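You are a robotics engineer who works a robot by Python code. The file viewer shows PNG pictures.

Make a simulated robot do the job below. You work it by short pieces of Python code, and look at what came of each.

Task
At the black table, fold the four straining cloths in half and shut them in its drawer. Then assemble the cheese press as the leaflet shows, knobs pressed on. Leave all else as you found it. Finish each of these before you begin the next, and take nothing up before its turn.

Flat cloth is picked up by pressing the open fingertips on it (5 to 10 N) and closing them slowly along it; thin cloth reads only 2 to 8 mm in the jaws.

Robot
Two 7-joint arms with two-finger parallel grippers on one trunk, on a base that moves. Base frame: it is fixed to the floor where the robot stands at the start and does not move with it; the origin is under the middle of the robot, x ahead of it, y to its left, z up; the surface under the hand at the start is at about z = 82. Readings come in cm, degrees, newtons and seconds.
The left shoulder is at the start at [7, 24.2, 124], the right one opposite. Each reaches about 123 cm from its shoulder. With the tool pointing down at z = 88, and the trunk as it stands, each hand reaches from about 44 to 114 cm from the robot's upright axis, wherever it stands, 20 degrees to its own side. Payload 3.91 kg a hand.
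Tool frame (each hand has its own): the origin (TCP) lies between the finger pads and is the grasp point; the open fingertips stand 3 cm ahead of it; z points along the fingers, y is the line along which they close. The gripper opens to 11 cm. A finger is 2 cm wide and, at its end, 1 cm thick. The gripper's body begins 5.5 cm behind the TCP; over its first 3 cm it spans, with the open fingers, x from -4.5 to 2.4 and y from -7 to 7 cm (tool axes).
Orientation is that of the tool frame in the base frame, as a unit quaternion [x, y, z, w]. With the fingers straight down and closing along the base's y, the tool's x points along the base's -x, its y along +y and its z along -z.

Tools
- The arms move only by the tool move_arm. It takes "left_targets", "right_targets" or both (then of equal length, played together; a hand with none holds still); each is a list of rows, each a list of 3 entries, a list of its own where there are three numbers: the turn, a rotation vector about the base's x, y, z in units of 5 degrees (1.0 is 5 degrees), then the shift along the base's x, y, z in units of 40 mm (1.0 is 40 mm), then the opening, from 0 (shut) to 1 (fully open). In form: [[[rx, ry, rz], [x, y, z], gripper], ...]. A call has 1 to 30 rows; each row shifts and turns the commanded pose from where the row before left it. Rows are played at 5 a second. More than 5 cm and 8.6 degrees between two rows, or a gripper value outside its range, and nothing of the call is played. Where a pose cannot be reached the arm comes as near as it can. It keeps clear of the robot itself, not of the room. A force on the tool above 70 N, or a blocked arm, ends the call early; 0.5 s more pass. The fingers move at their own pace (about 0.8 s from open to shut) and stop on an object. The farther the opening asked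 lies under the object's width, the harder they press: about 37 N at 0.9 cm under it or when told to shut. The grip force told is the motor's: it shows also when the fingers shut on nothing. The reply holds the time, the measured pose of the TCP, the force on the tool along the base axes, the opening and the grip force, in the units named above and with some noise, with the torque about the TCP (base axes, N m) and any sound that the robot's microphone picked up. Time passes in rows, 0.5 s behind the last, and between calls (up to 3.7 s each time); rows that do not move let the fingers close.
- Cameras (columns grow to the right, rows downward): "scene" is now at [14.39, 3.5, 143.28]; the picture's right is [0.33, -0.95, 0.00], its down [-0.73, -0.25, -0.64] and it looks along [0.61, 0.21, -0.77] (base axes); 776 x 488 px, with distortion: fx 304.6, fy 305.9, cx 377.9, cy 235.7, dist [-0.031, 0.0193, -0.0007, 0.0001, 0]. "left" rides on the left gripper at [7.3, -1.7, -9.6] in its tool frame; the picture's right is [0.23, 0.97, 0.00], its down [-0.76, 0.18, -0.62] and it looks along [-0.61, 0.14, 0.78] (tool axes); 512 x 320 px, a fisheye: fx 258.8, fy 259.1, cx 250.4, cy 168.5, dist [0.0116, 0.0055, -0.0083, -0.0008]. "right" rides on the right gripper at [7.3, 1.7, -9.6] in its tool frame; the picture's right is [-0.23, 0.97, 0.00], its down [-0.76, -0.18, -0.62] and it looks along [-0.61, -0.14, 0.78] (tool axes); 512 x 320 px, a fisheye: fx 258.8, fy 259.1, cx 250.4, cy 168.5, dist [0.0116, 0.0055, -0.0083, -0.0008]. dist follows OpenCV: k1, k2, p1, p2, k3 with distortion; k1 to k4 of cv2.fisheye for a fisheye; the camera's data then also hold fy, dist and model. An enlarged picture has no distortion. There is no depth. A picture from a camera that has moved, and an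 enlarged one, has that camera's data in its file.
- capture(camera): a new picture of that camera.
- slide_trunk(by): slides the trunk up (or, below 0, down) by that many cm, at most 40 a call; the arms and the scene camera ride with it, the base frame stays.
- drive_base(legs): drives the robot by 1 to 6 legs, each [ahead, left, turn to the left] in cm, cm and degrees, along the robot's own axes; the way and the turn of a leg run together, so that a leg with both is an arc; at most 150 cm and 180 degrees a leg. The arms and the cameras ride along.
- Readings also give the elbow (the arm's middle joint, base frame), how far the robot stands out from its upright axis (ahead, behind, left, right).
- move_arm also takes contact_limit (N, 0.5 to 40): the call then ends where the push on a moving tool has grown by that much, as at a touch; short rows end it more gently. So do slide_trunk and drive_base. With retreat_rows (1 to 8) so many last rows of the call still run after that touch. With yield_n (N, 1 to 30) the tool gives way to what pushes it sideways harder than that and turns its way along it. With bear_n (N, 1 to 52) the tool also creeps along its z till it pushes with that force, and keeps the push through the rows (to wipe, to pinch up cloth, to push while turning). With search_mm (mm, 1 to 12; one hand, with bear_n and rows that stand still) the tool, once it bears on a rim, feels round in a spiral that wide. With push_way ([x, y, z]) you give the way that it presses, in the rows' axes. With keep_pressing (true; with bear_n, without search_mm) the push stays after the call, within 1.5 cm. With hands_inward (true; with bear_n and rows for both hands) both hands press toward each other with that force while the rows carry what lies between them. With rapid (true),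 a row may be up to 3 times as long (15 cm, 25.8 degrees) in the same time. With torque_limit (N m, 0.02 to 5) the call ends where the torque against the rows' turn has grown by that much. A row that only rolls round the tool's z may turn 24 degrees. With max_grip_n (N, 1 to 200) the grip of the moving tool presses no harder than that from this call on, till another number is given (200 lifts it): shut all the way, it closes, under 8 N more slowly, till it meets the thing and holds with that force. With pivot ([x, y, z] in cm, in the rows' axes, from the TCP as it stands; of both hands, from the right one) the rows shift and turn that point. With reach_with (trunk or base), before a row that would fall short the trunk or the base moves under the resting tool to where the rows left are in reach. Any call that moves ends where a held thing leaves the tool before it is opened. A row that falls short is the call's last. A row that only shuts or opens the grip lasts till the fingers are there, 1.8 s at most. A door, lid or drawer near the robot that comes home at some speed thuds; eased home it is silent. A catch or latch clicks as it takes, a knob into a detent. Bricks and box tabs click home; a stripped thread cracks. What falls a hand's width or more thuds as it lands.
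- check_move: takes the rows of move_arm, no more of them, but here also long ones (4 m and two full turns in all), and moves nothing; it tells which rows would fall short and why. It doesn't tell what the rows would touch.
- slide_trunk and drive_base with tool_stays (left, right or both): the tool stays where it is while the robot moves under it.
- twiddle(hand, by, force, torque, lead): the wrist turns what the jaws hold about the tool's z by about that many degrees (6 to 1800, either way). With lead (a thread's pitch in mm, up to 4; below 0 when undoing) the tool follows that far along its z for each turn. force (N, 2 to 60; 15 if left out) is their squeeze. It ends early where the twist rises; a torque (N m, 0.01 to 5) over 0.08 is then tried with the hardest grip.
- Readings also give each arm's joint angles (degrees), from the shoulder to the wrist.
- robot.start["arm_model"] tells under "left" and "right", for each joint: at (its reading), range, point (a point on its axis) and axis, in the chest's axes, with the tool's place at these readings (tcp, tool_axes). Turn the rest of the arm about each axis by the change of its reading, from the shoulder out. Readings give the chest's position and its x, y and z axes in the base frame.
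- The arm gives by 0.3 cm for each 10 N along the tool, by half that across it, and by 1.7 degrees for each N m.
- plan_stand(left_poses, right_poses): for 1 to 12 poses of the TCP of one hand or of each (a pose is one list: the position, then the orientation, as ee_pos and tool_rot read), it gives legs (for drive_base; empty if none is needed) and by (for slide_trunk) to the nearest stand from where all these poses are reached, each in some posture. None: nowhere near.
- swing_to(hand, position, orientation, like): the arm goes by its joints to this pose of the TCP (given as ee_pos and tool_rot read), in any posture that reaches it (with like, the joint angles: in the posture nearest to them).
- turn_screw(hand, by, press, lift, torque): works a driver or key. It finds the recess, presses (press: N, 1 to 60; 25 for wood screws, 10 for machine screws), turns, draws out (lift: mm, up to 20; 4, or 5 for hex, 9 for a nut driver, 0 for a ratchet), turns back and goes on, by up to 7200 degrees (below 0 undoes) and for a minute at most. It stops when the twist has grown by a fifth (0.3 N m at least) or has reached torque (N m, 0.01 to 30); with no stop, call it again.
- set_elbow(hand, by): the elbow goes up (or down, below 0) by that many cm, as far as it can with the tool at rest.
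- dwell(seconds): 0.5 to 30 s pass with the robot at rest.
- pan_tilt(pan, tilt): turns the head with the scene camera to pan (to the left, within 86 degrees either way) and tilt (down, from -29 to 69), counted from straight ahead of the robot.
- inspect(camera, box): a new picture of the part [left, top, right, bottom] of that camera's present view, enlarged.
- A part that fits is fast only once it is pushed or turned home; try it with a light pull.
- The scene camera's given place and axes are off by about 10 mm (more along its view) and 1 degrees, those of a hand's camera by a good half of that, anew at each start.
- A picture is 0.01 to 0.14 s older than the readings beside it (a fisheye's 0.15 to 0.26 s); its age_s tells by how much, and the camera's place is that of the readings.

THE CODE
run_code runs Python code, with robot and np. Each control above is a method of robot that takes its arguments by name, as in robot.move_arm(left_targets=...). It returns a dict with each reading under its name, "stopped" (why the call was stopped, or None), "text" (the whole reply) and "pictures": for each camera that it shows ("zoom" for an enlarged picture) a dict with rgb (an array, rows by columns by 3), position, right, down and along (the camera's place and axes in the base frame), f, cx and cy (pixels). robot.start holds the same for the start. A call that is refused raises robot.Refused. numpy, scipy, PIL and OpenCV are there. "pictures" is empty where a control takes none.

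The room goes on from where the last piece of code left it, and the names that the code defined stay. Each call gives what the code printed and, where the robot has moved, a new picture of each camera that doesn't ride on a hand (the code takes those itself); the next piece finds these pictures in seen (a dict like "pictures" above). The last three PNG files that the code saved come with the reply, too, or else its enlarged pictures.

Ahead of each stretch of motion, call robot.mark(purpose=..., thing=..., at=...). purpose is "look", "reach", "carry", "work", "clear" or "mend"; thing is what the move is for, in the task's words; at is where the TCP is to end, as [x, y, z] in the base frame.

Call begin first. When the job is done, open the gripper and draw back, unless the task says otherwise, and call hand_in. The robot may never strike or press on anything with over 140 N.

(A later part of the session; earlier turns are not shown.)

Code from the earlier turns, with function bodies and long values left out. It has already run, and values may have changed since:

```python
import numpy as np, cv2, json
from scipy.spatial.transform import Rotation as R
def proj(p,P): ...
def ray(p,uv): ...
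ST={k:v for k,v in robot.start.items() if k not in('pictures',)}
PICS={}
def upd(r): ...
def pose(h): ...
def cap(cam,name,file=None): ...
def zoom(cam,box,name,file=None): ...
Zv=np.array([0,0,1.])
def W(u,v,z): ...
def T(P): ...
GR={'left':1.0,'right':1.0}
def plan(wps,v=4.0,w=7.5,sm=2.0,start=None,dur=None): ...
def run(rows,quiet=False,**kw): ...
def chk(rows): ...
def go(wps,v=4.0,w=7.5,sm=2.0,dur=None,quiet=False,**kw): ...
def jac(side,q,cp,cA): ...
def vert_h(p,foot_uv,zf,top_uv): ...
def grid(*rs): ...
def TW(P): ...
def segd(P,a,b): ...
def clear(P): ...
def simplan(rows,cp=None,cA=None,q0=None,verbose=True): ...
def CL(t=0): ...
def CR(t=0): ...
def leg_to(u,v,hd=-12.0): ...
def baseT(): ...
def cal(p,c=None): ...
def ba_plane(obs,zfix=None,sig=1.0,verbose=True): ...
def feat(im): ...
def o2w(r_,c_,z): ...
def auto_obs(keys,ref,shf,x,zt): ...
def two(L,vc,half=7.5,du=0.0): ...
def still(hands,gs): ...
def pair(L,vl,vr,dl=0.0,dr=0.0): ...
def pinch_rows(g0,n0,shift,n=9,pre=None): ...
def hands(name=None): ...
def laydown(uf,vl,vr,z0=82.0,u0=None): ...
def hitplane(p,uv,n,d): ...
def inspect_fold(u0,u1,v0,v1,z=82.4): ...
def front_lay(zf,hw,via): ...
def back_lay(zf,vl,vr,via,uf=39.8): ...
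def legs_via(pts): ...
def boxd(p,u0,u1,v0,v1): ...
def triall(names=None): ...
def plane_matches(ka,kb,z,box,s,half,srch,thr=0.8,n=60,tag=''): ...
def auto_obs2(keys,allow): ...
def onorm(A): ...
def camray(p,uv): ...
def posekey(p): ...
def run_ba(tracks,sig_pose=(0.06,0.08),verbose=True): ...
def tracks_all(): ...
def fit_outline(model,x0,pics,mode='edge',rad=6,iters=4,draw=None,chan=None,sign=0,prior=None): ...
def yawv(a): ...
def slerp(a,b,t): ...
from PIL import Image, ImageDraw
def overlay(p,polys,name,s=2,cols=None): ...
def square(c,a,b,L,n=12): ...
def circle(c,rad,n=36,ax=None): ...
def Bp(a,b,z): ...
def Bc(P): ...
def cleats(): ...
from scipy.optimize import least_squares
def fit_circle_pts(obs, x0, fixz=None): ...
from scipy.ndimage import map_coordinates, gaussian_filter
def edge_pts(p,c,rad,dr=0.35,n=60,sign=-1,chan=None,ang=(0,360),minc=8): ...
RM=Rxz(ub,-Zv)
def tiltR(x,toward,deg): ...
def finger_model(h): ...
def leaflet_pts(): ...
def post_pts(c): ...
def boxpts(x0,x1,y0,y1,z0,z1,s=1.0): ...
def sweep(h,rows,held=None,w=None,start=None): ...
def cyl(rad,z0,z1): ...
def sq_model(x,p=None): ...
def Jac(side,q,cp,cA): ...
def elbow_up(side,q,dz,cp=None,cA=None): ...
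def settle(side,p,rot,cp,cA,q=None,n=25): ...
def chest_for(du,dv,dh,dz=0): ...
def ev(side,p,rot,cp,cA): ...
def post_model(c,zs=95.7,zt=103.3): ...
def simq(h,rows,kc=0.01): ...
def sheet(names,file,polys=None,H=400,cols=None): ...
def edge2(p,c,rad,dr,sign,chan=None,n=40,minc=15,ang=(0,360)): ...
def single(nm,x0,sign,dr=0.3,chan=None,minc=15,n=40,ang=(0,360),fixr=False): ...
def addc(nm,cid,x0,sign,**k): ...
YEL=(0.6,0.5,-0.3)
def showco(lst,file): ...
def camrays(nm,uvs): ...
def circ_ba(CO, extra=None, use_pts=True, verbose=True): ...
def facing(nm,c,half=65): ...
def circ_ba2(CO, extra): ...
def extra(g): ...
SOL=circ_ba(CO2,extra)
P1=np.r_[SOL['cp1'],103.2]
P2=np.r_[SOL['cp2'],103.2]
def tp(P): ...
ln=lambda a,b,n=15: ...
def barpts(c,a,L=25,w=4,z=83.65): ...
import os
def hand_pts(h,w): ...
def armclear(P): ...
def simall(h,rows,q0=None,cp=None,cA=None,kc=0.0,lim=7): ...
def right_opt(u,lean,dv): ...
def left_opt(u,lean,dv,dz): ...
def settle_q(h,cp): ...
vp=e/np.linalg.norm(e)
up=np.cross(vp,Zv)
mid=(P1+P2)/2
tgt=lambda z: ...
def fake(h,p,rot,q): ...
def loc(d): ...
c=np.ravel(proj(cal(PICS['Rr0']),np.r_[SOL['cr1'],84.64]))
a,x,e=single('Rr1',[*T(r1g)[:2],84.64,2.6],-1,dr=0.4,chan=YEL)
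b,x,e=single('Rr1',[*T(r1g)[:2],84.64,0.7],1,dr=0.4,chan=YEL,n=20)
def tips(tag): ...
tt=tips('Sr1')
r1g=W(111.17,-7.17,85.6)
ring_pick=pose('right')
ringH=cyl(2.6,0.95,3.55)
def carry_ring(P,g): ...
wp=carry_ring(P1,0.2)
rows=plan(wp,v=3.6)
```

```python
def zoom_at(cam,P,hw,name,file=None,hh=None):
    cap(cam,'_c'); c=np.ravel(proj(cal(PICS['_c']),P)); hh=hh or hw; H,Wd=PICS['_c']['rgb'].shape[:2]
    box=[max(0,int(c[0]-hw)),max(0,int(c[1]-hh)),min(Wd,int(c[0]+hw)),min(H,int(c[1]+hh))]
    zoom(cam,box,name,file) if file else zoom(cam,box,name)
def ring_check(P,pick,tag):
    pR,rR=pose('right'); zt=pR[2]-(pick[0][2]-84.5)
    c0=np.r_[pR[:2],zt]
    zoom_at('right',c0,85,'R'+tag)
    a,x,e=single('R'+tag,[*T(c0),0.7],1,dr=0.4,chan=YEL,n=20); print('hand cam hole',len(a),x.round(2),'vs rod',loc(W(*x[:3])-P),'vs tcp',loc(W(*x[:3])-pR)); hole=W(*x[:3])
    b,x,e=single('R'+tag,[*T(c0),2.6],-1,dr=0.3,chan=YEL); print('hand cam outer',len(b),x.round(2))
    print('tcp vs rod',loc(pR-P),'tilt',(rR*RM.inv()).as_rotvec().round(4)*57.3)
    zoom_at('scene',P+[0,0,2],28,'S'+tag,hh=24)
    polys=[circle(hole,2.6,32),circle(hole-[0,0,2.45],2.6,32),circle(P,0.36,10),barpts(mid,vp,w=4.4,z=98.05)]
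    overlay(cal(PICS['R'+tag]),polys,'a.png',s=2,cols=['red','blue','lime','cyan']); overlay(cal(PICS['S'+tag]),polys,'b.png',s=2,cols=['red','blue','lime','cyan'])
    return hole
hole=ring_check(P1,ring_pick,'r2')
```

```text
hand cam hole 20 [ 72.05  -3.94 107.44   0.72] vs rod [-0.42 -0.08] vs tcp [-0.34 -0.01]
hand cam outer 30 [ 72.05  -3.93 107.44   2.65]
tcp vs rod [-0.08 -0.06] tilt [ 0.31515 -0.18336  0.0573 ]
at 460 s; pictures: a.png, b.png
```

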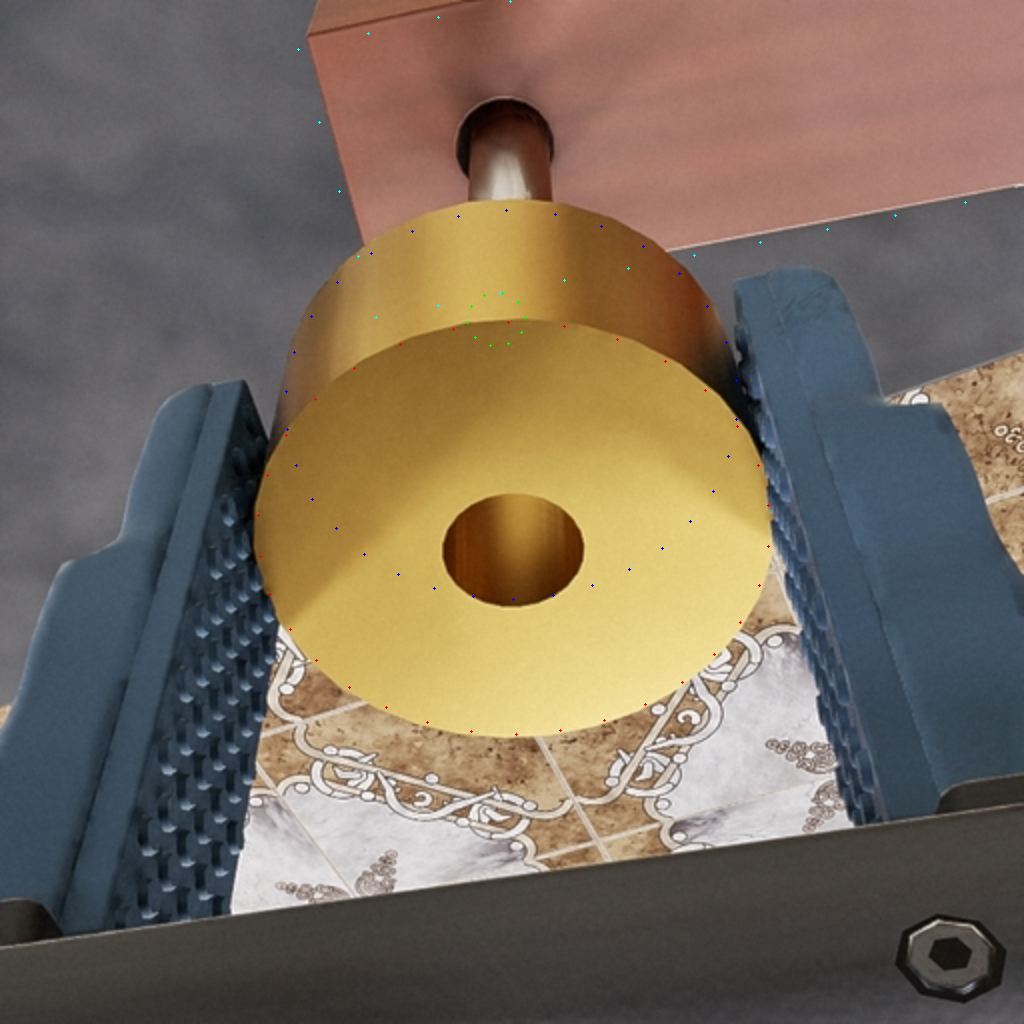

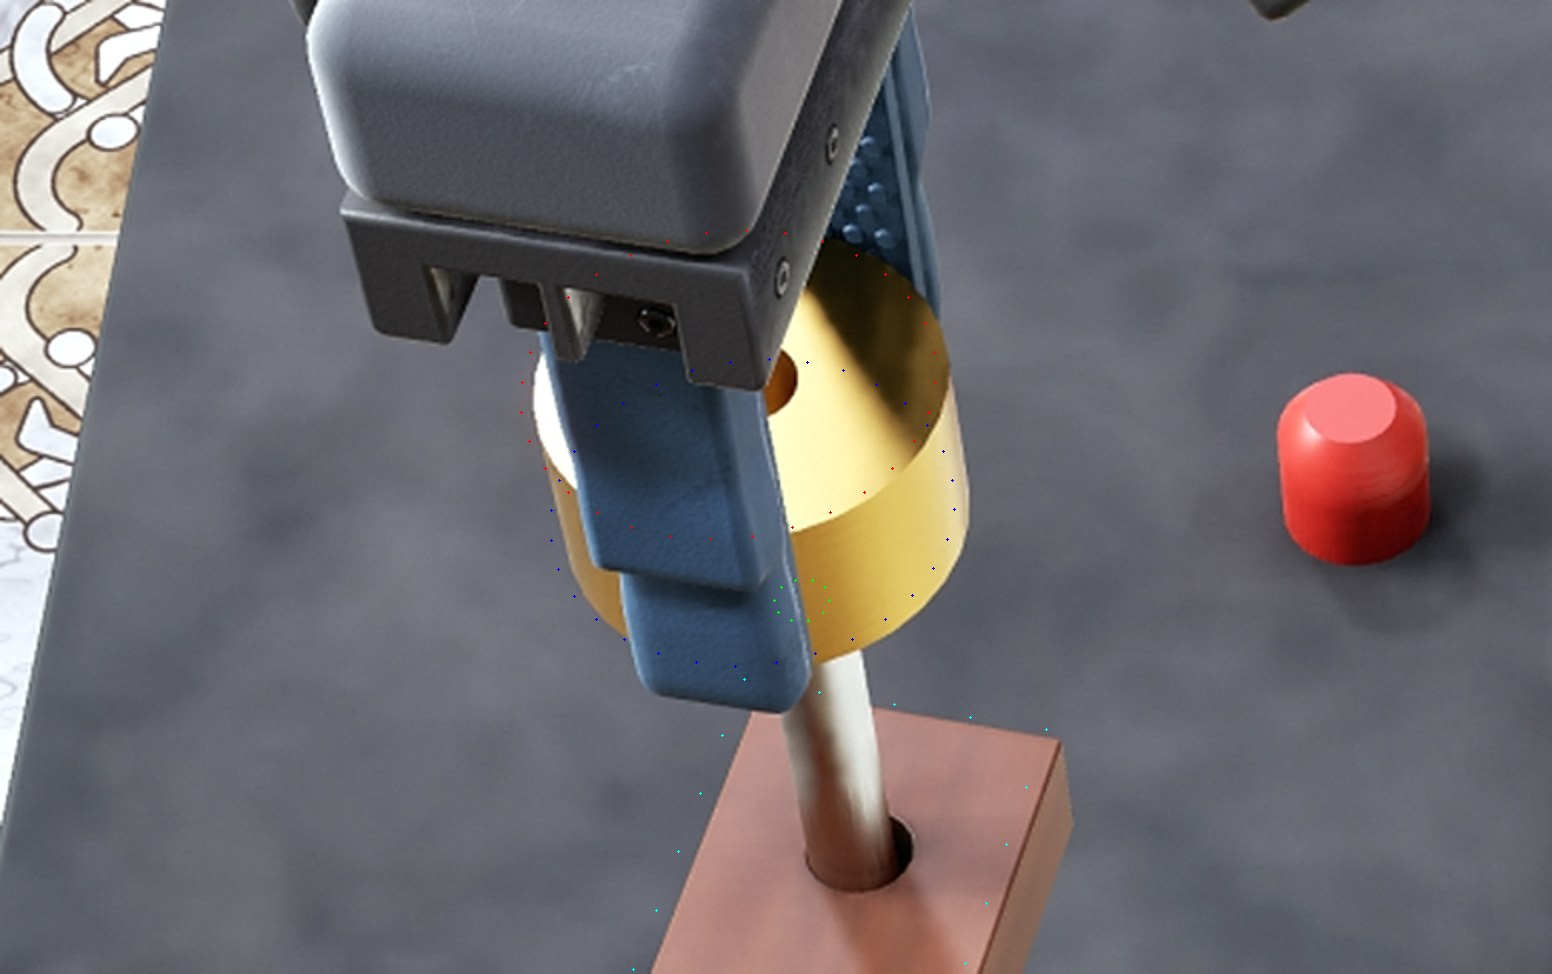

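```python
def edge_pts3(p,c,a,b,rad,dr,sign,chan,angs,minc=10):
    im=p['rgb'].astype(float); g=gaussian_filter(im@np.array(chan,float),0.8); out=[]; H,Wd=g.shape
    for th in np.radians(angs):
        d=np.cos(th)*a+np.sin(th)*b; t=np.linspace(rad-dr,rad+dr,61)
        uv=np.array([np.ravel(proj(p,c+d*x)) for x in t])
        if uv.min()<1 or uv[:,0].max()>Wd-2 or uv[:,1].max()>H-2: continue
        val=map_coordinates(g,[uv[:,1],uv[:,0]],order=1); gr=np.gradient(val); gr=np.abs(gr) if sign==0 else gr*sign
        k=int(np.argmax(gr[2:-2]))+2
        if abs(val[min(k+6,60)]-val[max(k-6,0)])>minc: out.append(uv[k])
    return np.array(out)
def ring_fit(tag,hole,h=2.6,useS=True):
    pr,ps=cal(PICS['R'+tag]),cal(PICS['S'+tag]); Y=(0.5,0.5,-1.0)
    obs=[(pr,0,2.6,edge_pts3(pr,hole,up,vp,2.65,0.2,0,Y,np.r_[110:250:7,-40:41:8])),
         (pr,0,0.7,edge_pts3(pr,hole,up,vp,0.72,0.15,1,(.4,.5,.1),np.r_[0:360:20])),
         (pr,1,2.6,edge_pts3(pr,hole-[0,0,2.6],up,vp,2.65,0.3,-1,Y,np.r_[-50:51:8]))]
    def res(x):
        c=hole+x[0]*up+x[1]*vp+x[2]*Zv; n=R.from_rotvec(np.radians(x[3]*up+x[4]*vp)).apply(Zv); out=[]
        for p,lv,rad,pts in obs:
            cc=c-n*x[5]*lv; o=np.array(p['position'])
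            for uv in pts:
                d=np.ravel(ray(p,uv)); X=o+d*((cc-o)@n)/(d@n); out.append(np.linalg.norm(X-cc)-rad)
        return np.r_[out,(x[5]-h)*0.3]
    s=least_squares(res,[0,0,0,0,0,h],loss='cauchy',f_scale=0.015); x=s.x
    c=hole+x[0]*up+x[1]*vp+x[2]*Zv; n=R.from_rotvec(np.radians(x[3]*up+x[4]*vp)).apply(Zv)
    print([len(o[3]) for o in obs],'x',x.round(2),'med',np.median(np.abs(s.fun)).round(3))
    return c,n,x[5],obs
c,n,hh,obs=ring_fit('r2',hole)
print('top',loc(c-P1),c[2]-pose('right')[0][2],'bottom',loc(c-n*hh-P1))
a=np.cross(vp,n); a/=np.linalg.norm(a); b=np.cross(n,a)
polys=[circle(c,2.6,32,(a,b)),circle(c-n*hh,2.6,32,(a,b)),np.vstack([circle(np.r_[P1[:2],z],0.6,16) for z in (98.05,100.5)])]
overlay(cal(PICS['Rr2']),polys,'a.png',s=2,cols=['red','blue','lime']); overlay(cal(PICS['Sr2']),polys,'b.png',s=2,cols=['red','blue','lime'])
```

```text
[29, 18, 13] x [ 0.14 -0.03  0.2   0.38 -0.16  2.61] med 0.006
top [-0.28 -0.1 ] -0.8797494201846803 bottom [-0.27 -0.08]
at 460 s; pictures: a.png, b.png
```

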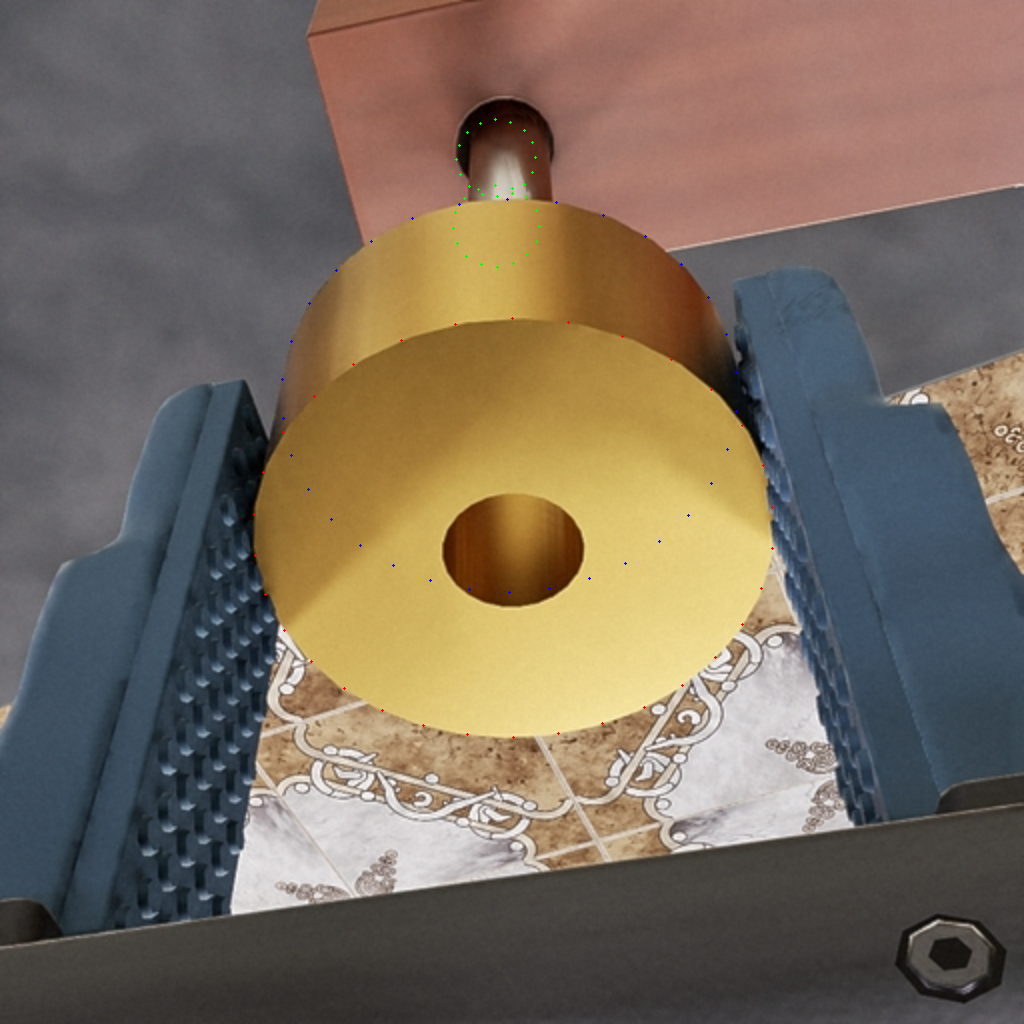

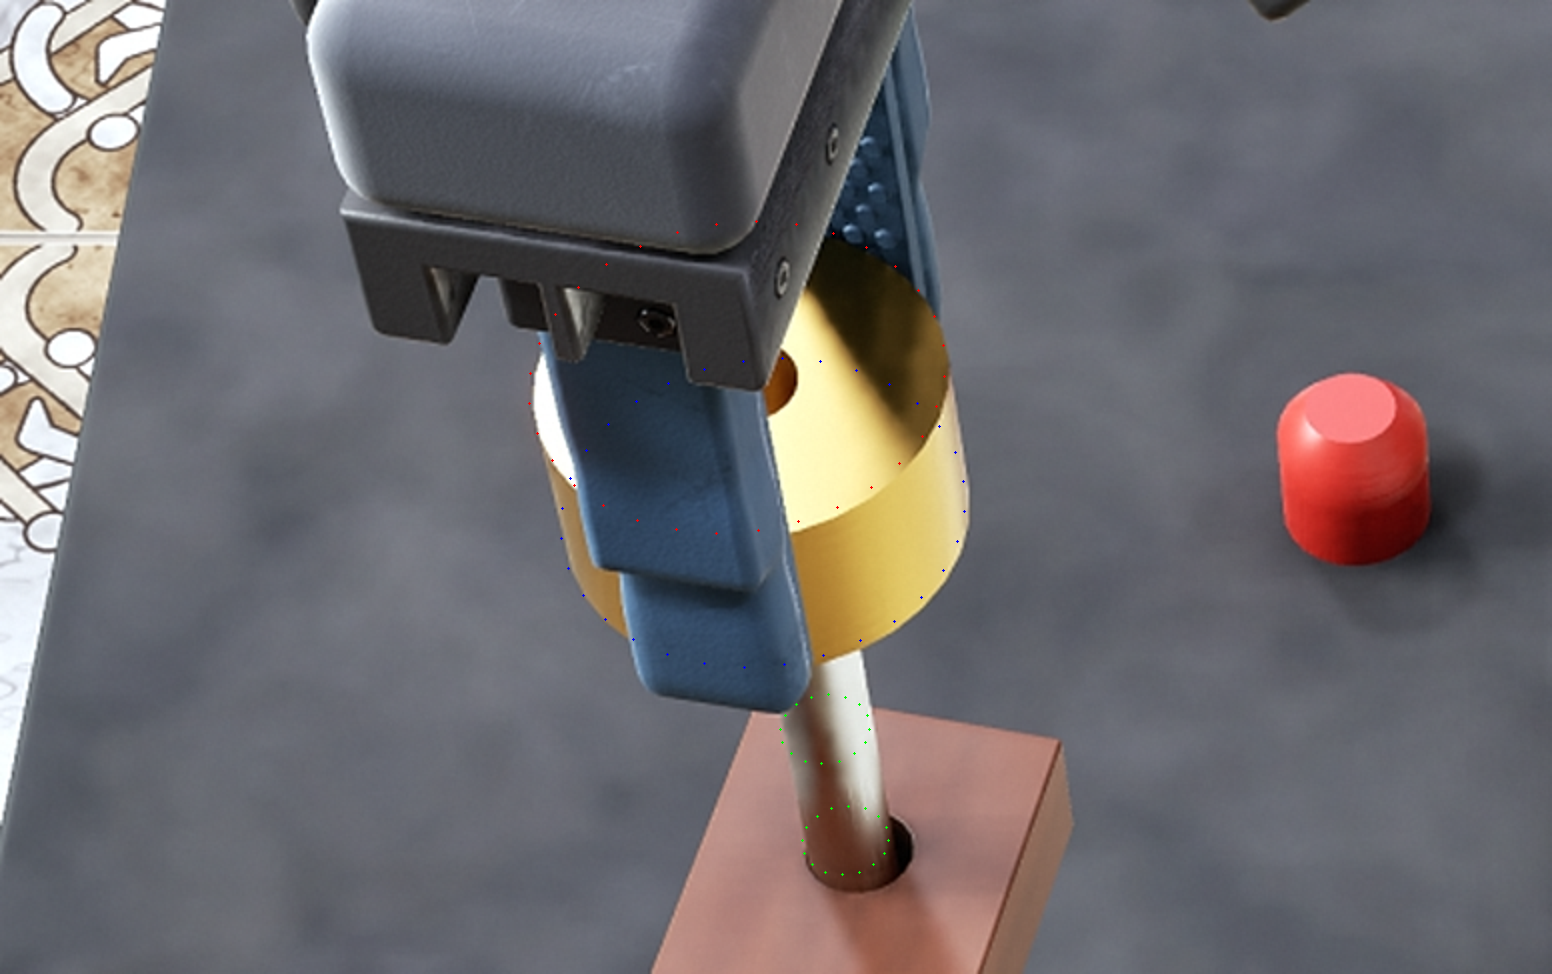

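```python
pR,rR=pose('right'); pc=pR+up*0.30-vp*0.04
rows=plan({'right':[(np.r_[pc[:2],107.4],RM,0.2),(np.r_[pc[:2],100.9],RM,0.2)]},v=0.55,sm=0.5)
print(len(rows['right']))
r=run(rows,contact_limit=6)
print(ST['right_moment'],loc(pose('right')[0]-P1))
cap('right','Rr3','a.png')
zoom('scene',[285,195,365,315],'Sr3','b.png')
```

```text
15
STOPPED: stopped in row 15 (right hand): the force on the tool changed by as much as was asked; the commanded pose now lies on the row's line, as far along as the tool got
left T [ 48.05 -11.04 105.9 ] F(T) [-0.4  0.   1.1] w 9.8 gf 0.1 elbowT [  9. -48. 136.] q [55, 72, -76, 120, 84, -66, -46]
right T [ 72.64  -4.   101.59] F(T) [-0.3  0.3 -3.4] w 5.12 gf 37.1 elbowT [121. -12. 134.] q [78, 18, -103, 100, 75, -76, 7]
  | right joints allow a turn about the tool's z of: [170.0, -180.0]
  | stopped in row 15 (right hand): the force on the tool changed by as much as was asked; the commanded pose now lies on the row's line, as far along as the tool got
[-0.01, -0.03, 0.01] [ 0.16 -0.01]
at 464 s; pictures: scene, a.png, b.png
```

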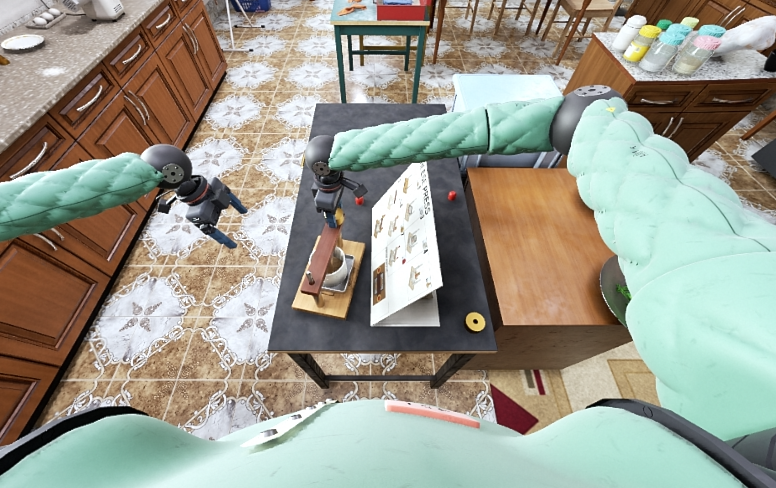

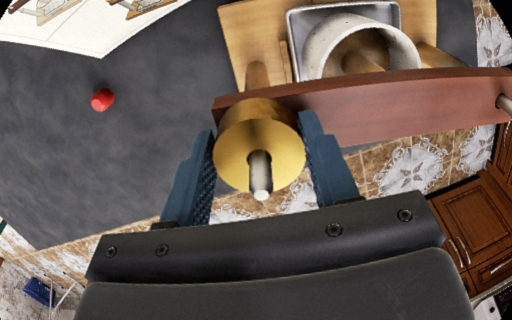

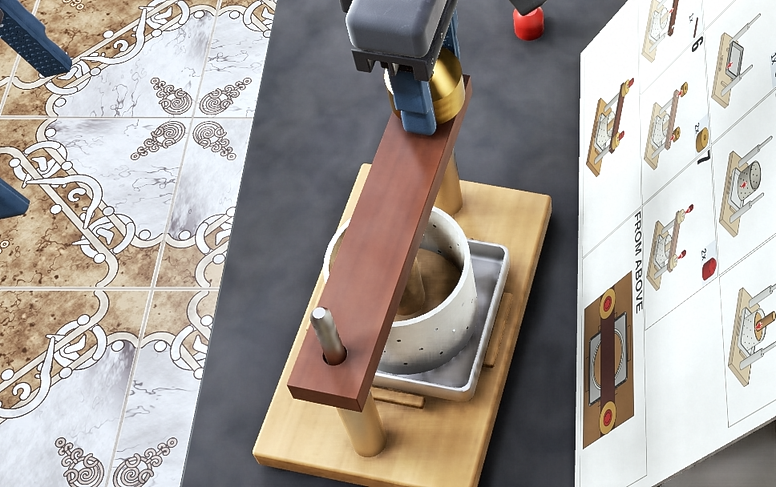

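```python
zoom_at('right',P1-[0,0,1.5],60,'Rr4'); ring1_tcp=pose('right')
pR,rR=pose('right'); r2g=np.r_[SOL['cr2'],85.6]
GR['right']=0.68
wp={'right':[(pR+np.array([0,0,6.5]),RM,0.68),(W(81,-10,113.5),RM,0.68),(W(93,-18,116),RM,0.68),(W(106,-26.5,114),RM,0.68),(r2g+np.array([0,0,17]),RM,0.68),(r2g+np.array([0,0,4.5]),RM,0.68)]}
rows=plan(wp,v=3.8); simall('right',rows); sweep('right',rows); c=chk(rows)['text']; print(c)
assert 'every row is in reach' in c
robot.mark(purpose="clear", thing="first brass ring of the cheese press", at=list(map(float,pR+np.array([0,0,6.5]))))
r=run({'right':[[[0,0,0],[0,0,0],0.68]]},quiet=True)
robot.mark(purpose="reach", thing="second brass ring of the cheese press", at=list(map(float,r2g)))
rows=plan(wp,v=3.8)
r=run(rows)
```

```text
right 22 elbow [155. -38. 134.] {} marg [ 83.  41.  29.  -1.  84.  33. 159.] q [  67.   63. -118.  132.   46.  -64.    4.]
right {('fing', 'p1'): (2.9, 2), ('fing', 'leaf'): (3.5, 12)}
22 rows: every row is in reach
every row is in reach
left T [ 48.13 -11.1  105.97] F(T) [-0.3  0.5  1.2] w 9.8 gf 0.0 elbowT [  9. -48. 136.] q [55, 72, -76, 119, 85, -65, -47]
right T [111.56 -29.01  90.1 ] F(T) [-0.2  0.6  0.4] w 7.49 gf 0.1 elbowT [155. -39. 134.] q [66, 63, -117, 131, 46, -64, 4]
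  | right joints allow a turn about the tool's z of: [180.0, -190.0]
at 469 s; pictures: scene, 721_zoom.png
```

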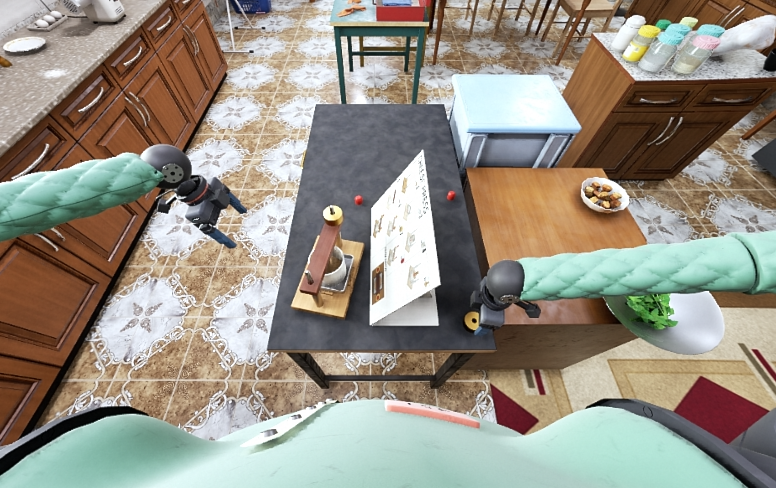

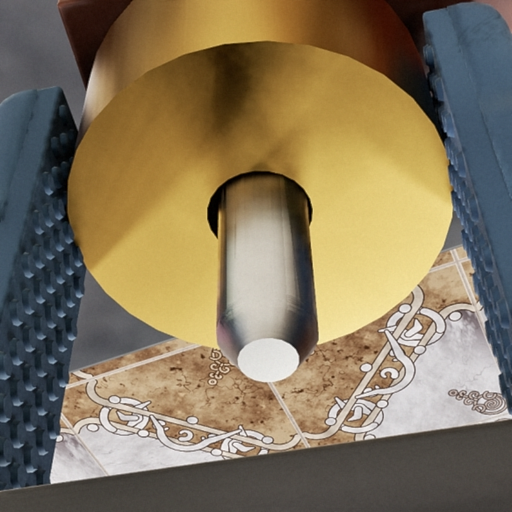

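```python
zoom_at('right',np.r_[SOL['cr2'],84.64],55,'Rs1')
for z in (84.64,84.5):
    a,x,e=single('Rs1',[*T(r2g)[:2],z,2.6],-1,dr=0.4,chan=YEL); print(len(a),x.round(2),round(e,3))
zoom('scene',[285,195,365,315],'Ss0','b.png')
tt=tips('Ss1')
k,x,e=single('Rr4',[*T(P1),0.36],-1,dr=0.25,n=20,minc=8); print('rod1 tip in hand cam',len(k),x.round(2),loc(W(*x[:3])-P1))
showco([('Rs1','o',a),('Rr4','tip',k)]+tt,'a.png'); Image.fromarray(PICS['Rr4']['rgb']).save('c.png')
```

```text
40 [111.62 -29.11  84.64   2.52] 0.006
40 [111.56 -29.08  84.5    2.54] 0.006
Ss1a 16 [ 72.5   -3.87 103.2    0.36] [-0.    0.08] 0.005
Ss1b 16 [ 68.37 -23.6  103.2    0.35] [ 0.05 -0.01] 0.012
rod1 tip in hand cam 10 [ 72.26  -3.87 103.2    0.47] [-0.23  0.03]
at 469 s; pictures: b.png, a.png, c.png
```

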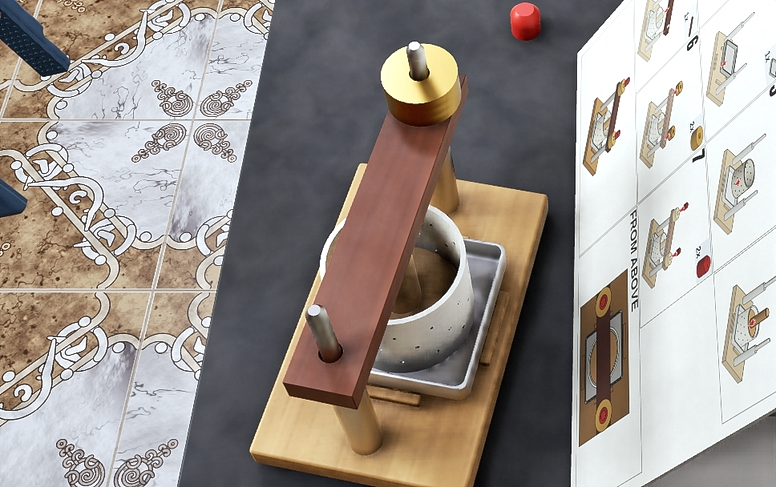

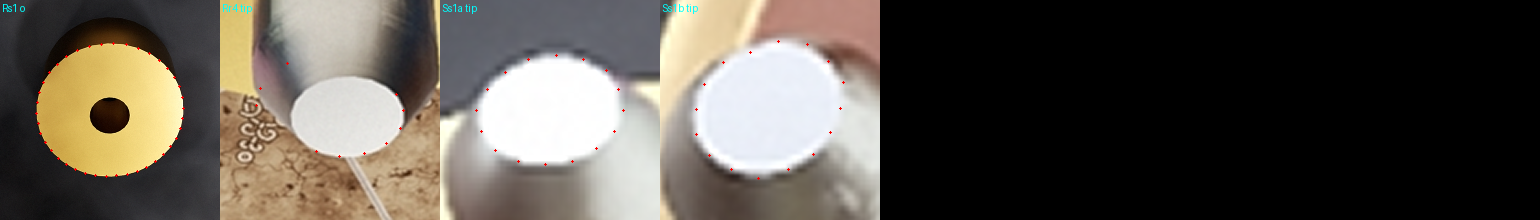

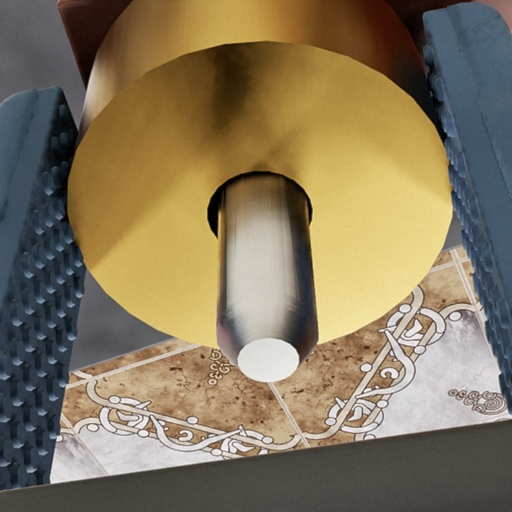

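```python
for nm in ('Rr0','Rr1','Rr2','Rs1','_c'):
    p=PICS[nm]; print(nm,p['cam'],T(p['tcp']).round(2) if p.get('tcp') is not None else None,'cam',T(p['position']).round(2),p.get('age_s'),round(p['f'],1),p['cx'],p['cy'])
cap('right','Rs2'); p=PICS['Rs2']; print(T(p['position']).round(2),p['age_s'])
a,x,e=single('Rs2',[*T(r2g)[:2],84.64,2.6],-1,dr=0.4,chan=YEL); print(len(a),x.round(2),round(e,3))
zoom_at('right',np.r_[SOL['cr2'],84.64],85,'Rs3'); print(T(PICS['Rs3']['position']).round(2),PICS['Rs3']['f'])
a,x,e=single('Rs3',[*T(r2g)[:2],84.64,2.6],-1,dr=0.4,chan=YEL); print(len(a),x.round(2),round(e,3))
pR,rR=pose('right'); print(T(pR+rR.apply([7.3,1.7,-9.6])).round(2))
a,x,e=single('Rr0',[111.2,-7.2,84.64,2.6],-1,dr=0.4,chan=YEL); print(len(a),x.round(2),round(e,3))
```

```text
Rr0 right [111.16  -7.09  90.18] cam [117.99 -10.31  99.78] 0.254 258.8 250.4 168.5
Rr1 right [111.16  -7.09  90.18] cam [117.99 -10.31  99.78] 0.254 1121.1 224.1 491.8
Rr2 right [ 72.39  -4.   108.52] cam [ 79.23  -7.26 118.11] 0.244 714.8 231.1 299.2
Rs1 right [111.56 -29.01  90.1 ] cam [118.41 -32.3   99.66] 0.241 1123.6 219.5 482.8
_c right [111.56 -29.01  90.1 ] cam [118.41 -32.3   99.66] 0.241 258.8 250.4 168.5
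[118.41 -32.3   99.66] 0.241
39 [111.68 -29.1   84.64   2.54] 0.016
[118.41 -32.3   99.66] 683.0
40 [111.63 -29.11  84.64   2.52] 0.006
[118.38 -32.19  99.67]
40 [111.27  -7.16  84.64   2.56] 0.02
at 469 s; pictures: 735_zoom.png
```

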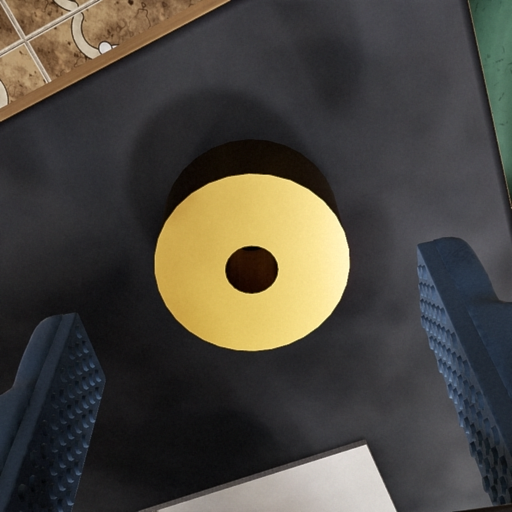

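```python
r2g=W(111.42,-29.02,85.6)
r=go({'right':[(r2g,RM,0.62)]},v=1.5,sm=1.0,quiet=True); print(ST['right_contact_force'])
r=run({'right':[[[0,0,0],[0,0,0],0.2]]},max_grip_n=40); GR['right']=0.2
ring_pick2=pose('right'); p=ring_pick2[0]
wp={'right':[(p+np.array([0,0,6]),RM,0.2),(W(109.5,-22,104),RM,0.2),(W(105,-18,115.3),RM,0.2),(W(92,-19,116.3),RM,0.2),(W(74,-22.5,113),RM,0.2),(np.r_[P2[:2],108.6],RM,0.2)]}
rows=plan(wp,v=3.6); simall('right',rows); sweep('right',rows,held=ringH,w=5.2); print(chk(rows)['text'])
```

```text
[-0.3, 0.3, 0.4]
left T [ 48.13 -11.09 105.96] F(T) [-0.6  0.5  1. ] w 9.8 gf 0.1 elbowT [  9. -48. 136.] q [55, 72, -76, 119, 85, -65, -47]
right T [111.4  -28.95  85.62] F(T) [1.6 0.5 0.3] w 5.08 gf 37.0 elbowT [153. -38. 131.] q [63, 60, -118, 126, 43, -61, 5]
  | left_mean force: [-0.42, 0.5, 1.05]
  | right_mean force: [0.58, 0.55, 0.56]
  | right joints allow a turn about the tool's z of: [180.0, -190.0]
right 23 elbow [116. -11. 135.] {} marg [ 83.  36.  29.   8.  86.  32. 141.] q [  79.   13. -103.  119.   73.  -83.   31.]
right {('held', 'leaf'): (3.7, 11), ('fing', 'leaf'): (4.3, 11), ('held', 'p2'): (2.8, 22), ('fing', 'p2'): (3.3, 22)}
23 rows: every row is in reach
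every row is in reach
at 472 s; pictures: scene
```

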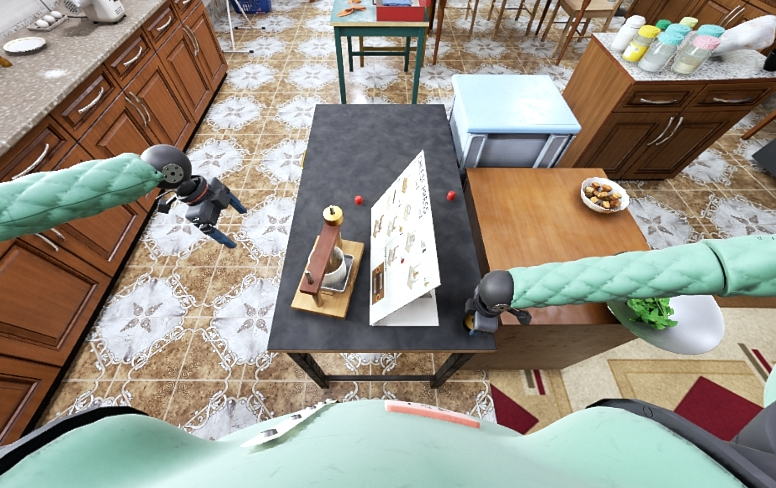

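```python
pR,rR=pose('right'); c0=np.r_[pR[:2],84.7]
zoom_at('right',c0,85,'Rs4'); PICS['Ss4']=PICS['Ss0']
a,x,e=single('Rs4',[*T(c0),0.7],1,dr=0.4,chan=YEL,n=20)
c,n,hh,obs=ring_fit('s4',W(*x[:3])); inh=rR.inv().apply(c-pR); print('in hand',inh.round(2))
assert np.hypot(*inh[:2])<0.5
t2=np.r_[P2[:2],108.6]+up*0.03-vp*0.05-RM.apply([inh[0],inh[1],0])
wp['right'][-1]=(t2,RM,0.2); rows=plan(wp,v=3.6)
robot.mark(purpose="carry", thing="second brass ring of the cheese press", at=list(map(float,np.r_[P2[:2],101.6])))
r=run(rows)
r=upd(robot.dwell(seconds=0.5))
hole=ring_check(P2,(np.r_[0,0,85.62-0.2],None),'s5')
c,n,hh,obs=ring_fit('s5',hole); print('bottom',loc(c-n*hh-P2))
a=np.cross(vp,n); a/=np.linalg.norm(a); b=np.cross(n,a)
polys=[circle(c,2.6,32,(a,b)),circle(c-n*hh,2.6,32,(a,b)),np.vstack([circle(np.r_[P2[:2],z],0.6,16) for z in (98.05,100.5)])]
overlay(cal(PICS['Rs5']),polys,'a.png',s=2,cols=['red','blue','lime']); overlay(cal(PICS['Ss5']),polys,'b.png',s=2,cols=['red','blue','lime'])
```

```text
[31, 18, 6] x [-0.01 -0.   -0.01 -0.07 -0.1   2.58] med 0.004
in hand [-0.07  0.04  0.93]
left T [ 48.09 -11.08 105.95] F(T) [-0.4  0.3  1.2] w 9.8 gf 0.0 elbowT [  9. -48. 136.] q [55, 72, -76, 120, 84, -66, -46]
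right T [ 68.28 -23.64 108.51] F(T) [-0.2  0.2 -4. ] w 5.08 gf 37.0 elbowT [116. -11. 136.] q [80, 13, -103, 121, 73, -82, 32]
  | right joints allow a turn about the tool's z of: [150.0, -200.0]
hand cam hole 20 [ 68.2  -23.66 107.6    0.71] vs rod [-0.09 -0.1 ] vs tcp [-0.05 -0.03]
hand cam outer 16 [ 68.21 -23.66 107.6    2.59]
tcp vs rod [-0.04 -0.08] tilt [ 0.20055 -0.16044  0.0573 ]
[29, 18, 13] x [-0.04  0.01 -0.05  0.24 -0.54  2.6 ] med 0.006
bottom [-0.11 -0.09]
at 477 s; pictures: scene, a.png, b.png
```

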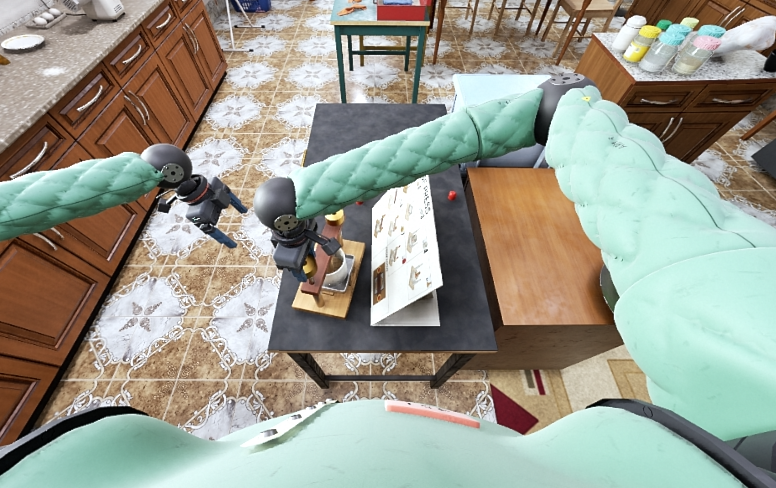

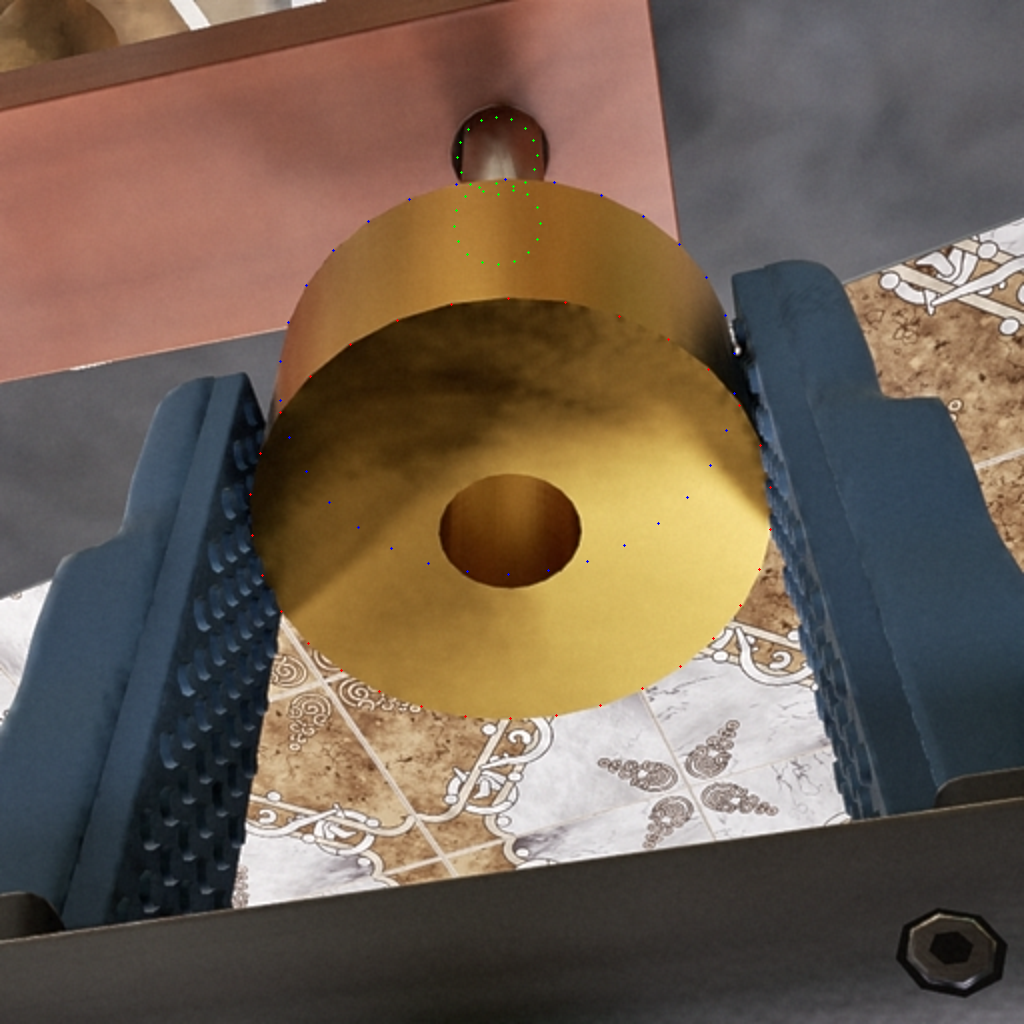

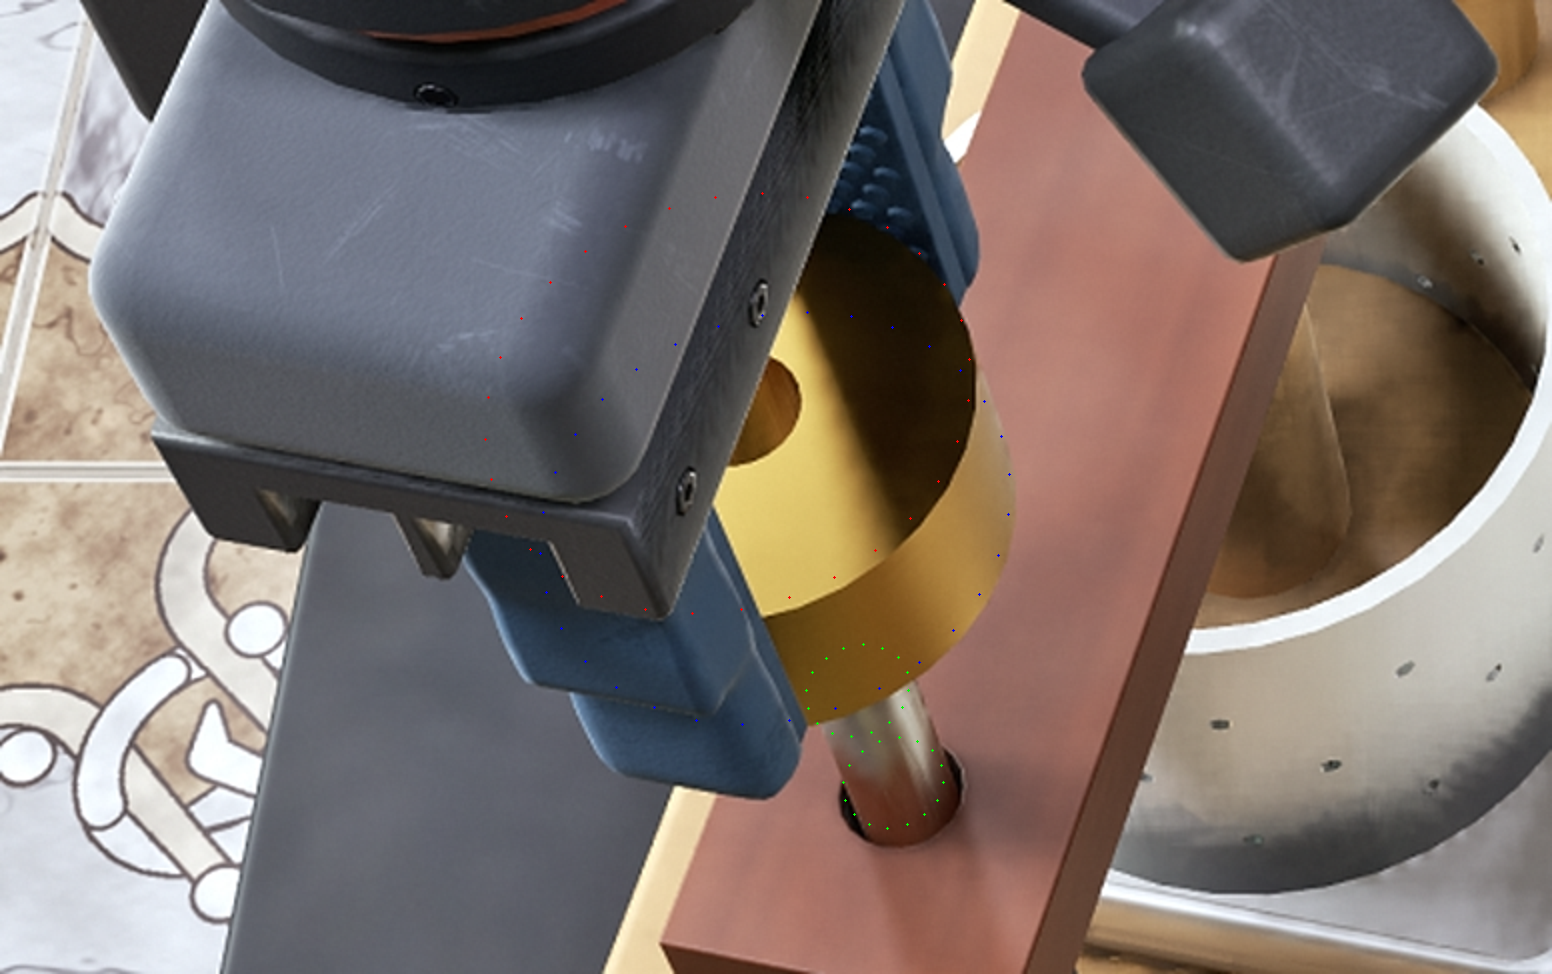

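```python
pR,rR=pose('right'); pc=pR+up*0.12+vp*0.03
rows=plan({'right':[(np.r_[pc[:2],107.4],RM,0.2),(np.r_[pc[:2],101.0],RM,0.2)]},v=0.55,sm=0.5)
print(len(rows['right']))
r=run(rows,contact_limit=6)
print(ST['right_moment'],loc(pose('right')[0]-P2))
zoom_at('right',P2-[0,0,1.5],60,'Rs6','a.png'); ring2_tcp=pose('right')
zoom('scene',[285,195,365,315],'Ss6','b.png')
```

```text
15
STOPPED: stopped in row 15 (right hand): the force on the tool changed by as much as was asked; the commanded pose now lies on the row's line, as far along as the tool got
left T [ 48.02 -11.05 105.9 ] F(T) [-0.4  0.4  1.2] w 9.8 gf 0.1 elbowT [  9. -48. 136.] q [55, 72, -76, 120, 84, -66, -46]
right T [ 68.4  -23.59 101.66] F(T) [-0.1  0.2 -3.7] w 5.08 gf 37.5 elbowT [116. -12. 132.] q [76, 12, -107, 117, 67, -79, 31]
  | right joints allow a turn about the tool's z of: [160.0, -210.0]
  | stopped in row 15 (right hand): the force on the tool changed by as much as was asked; the commanded pose now lies on the row's line, as far along as the tool got
[-0.02, -0.03, 0.0] [0.09 0.  ]
at 481 s; pictures: scene, a.png, b.png
```

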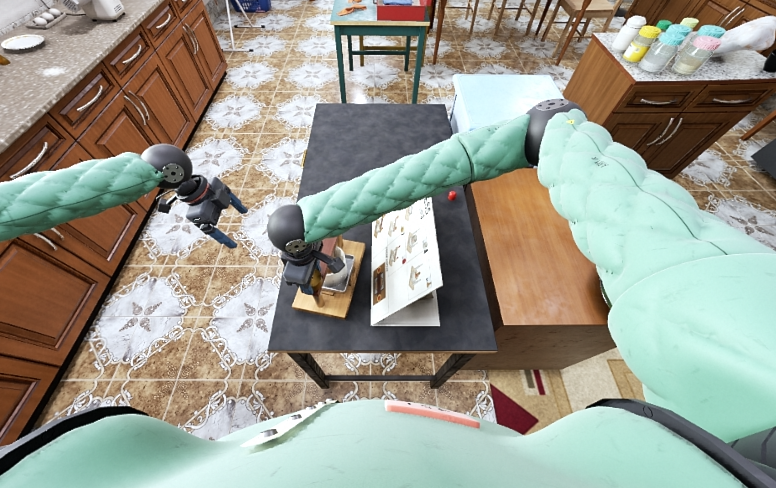

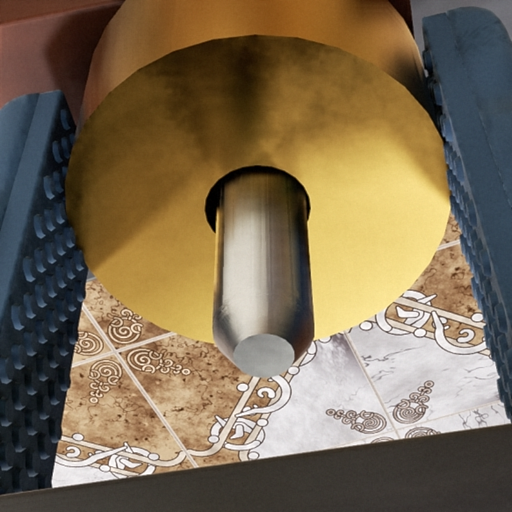

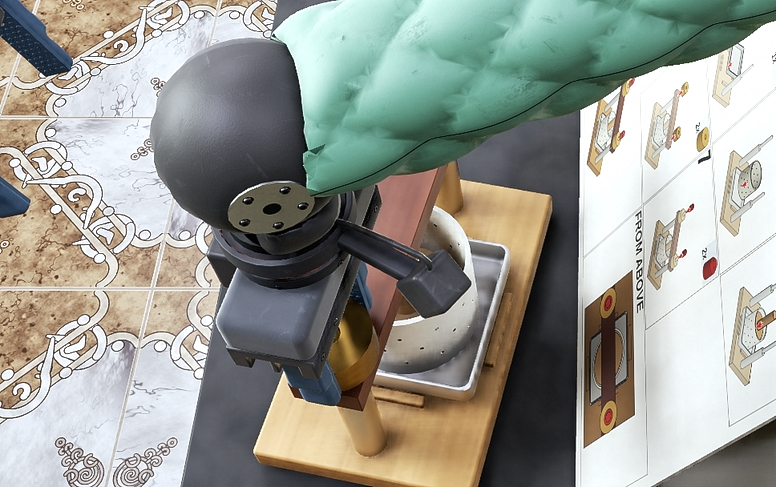

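```python
zoom_at('scene',W(111.9,18.3,83.3),14,'Sk2',hh=10)
GRN=(0.1,1.0,0.0)
ob=[]
for nm in ('Rm2','Sm2','Rf4','Sb2'):
    pts,x,e=single(nm,[111.75,17.95,84.45,0.65],-1,dr=0.45,chan=GRN,n=20,minc=8); print('k2',nm,None if pts is None else len(pts),x.round(2),round(e,3))
    if pts is not None: ob.append((nm,'k2',pts))
print(fit_circle_pts([(cal(PICS[n]),p) for n,_,p in ob],[111.75,17.95,84.45,0.65]))
ob1=[]
for nm in ('Sr2','Sb2','Lt','Lg1','Sf2'):
    pts,x,e=single(nm,[78.2,15.8,84.45,0.65],-1,dr=0.45,chan=GRN,n=20,minc=8); print('k1',nm,None if pts is None else len(pts),x.round(2),round(e,3))
    if pts is not None: ob1.append((nm,'k1',pts))
print(fit_circle_pts([(cal(PICS[n]),p) for n,_,p in ob1],[78.2,15.8,84.45,0.65]))
showco(ob+ob1,'a.png')
def knob_model(c,h=2.4,R0=1.1):
    return [circle(np.r_[c[:2],c[2]],0.65,16),circle(np.r_[c[:2],c[2]-h],R0,24),circle(np.r_[c[:2],c[2]-0.7],R0,24)]
overlay(cal(PICS['Sr2']),knob_model(W(78.2,15.8,84.45)),'/tmp/x.png',s=4); Image.open('/tmp/x.png').crop((2400,650,3000,1250)).save('b.png'); os.remove('/tmp/x.png')
zoom('left',[235,175,325,250],'Lleaf','c.png')
```

```text
k2 Rm2 13 [112.06  18.2   84.45   0.85] 0.025
k2 Sm2 10 [112.1   18.23  84.45   0.86] 0.016
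k2 Rf4 5 [111.56  17.94  84.45   0.58] 0.015
k2 Sb2 11 [112.06  18.26  84.45   0.88] 0.024
(array([112.05893599,  18.1558254 ,  84.5333343 ,   0.86244068]), np.float64(0.06600942356550243))
k1 Sr2 14 [78.25 16.16 84.45  0.83] 0.018
k1 Sb2 14 [78.29 16.21 84.45  0.79] 0.025
k1 Lt 9 [78.14 16.07 84.45  0.88] 0.017
k1 Lg1 10 [78.06 15.7  84.45  0.83] 0.025
k1 Sf2 11 [78.24 16.18 84.45  0.86] 0.018
(array([78.22905808, 16.10960958, 84.48928806,  0.83583406]), np.float64(0.14227268081591218))
at 481 s; pictures: a.png, b.png, c.png
```

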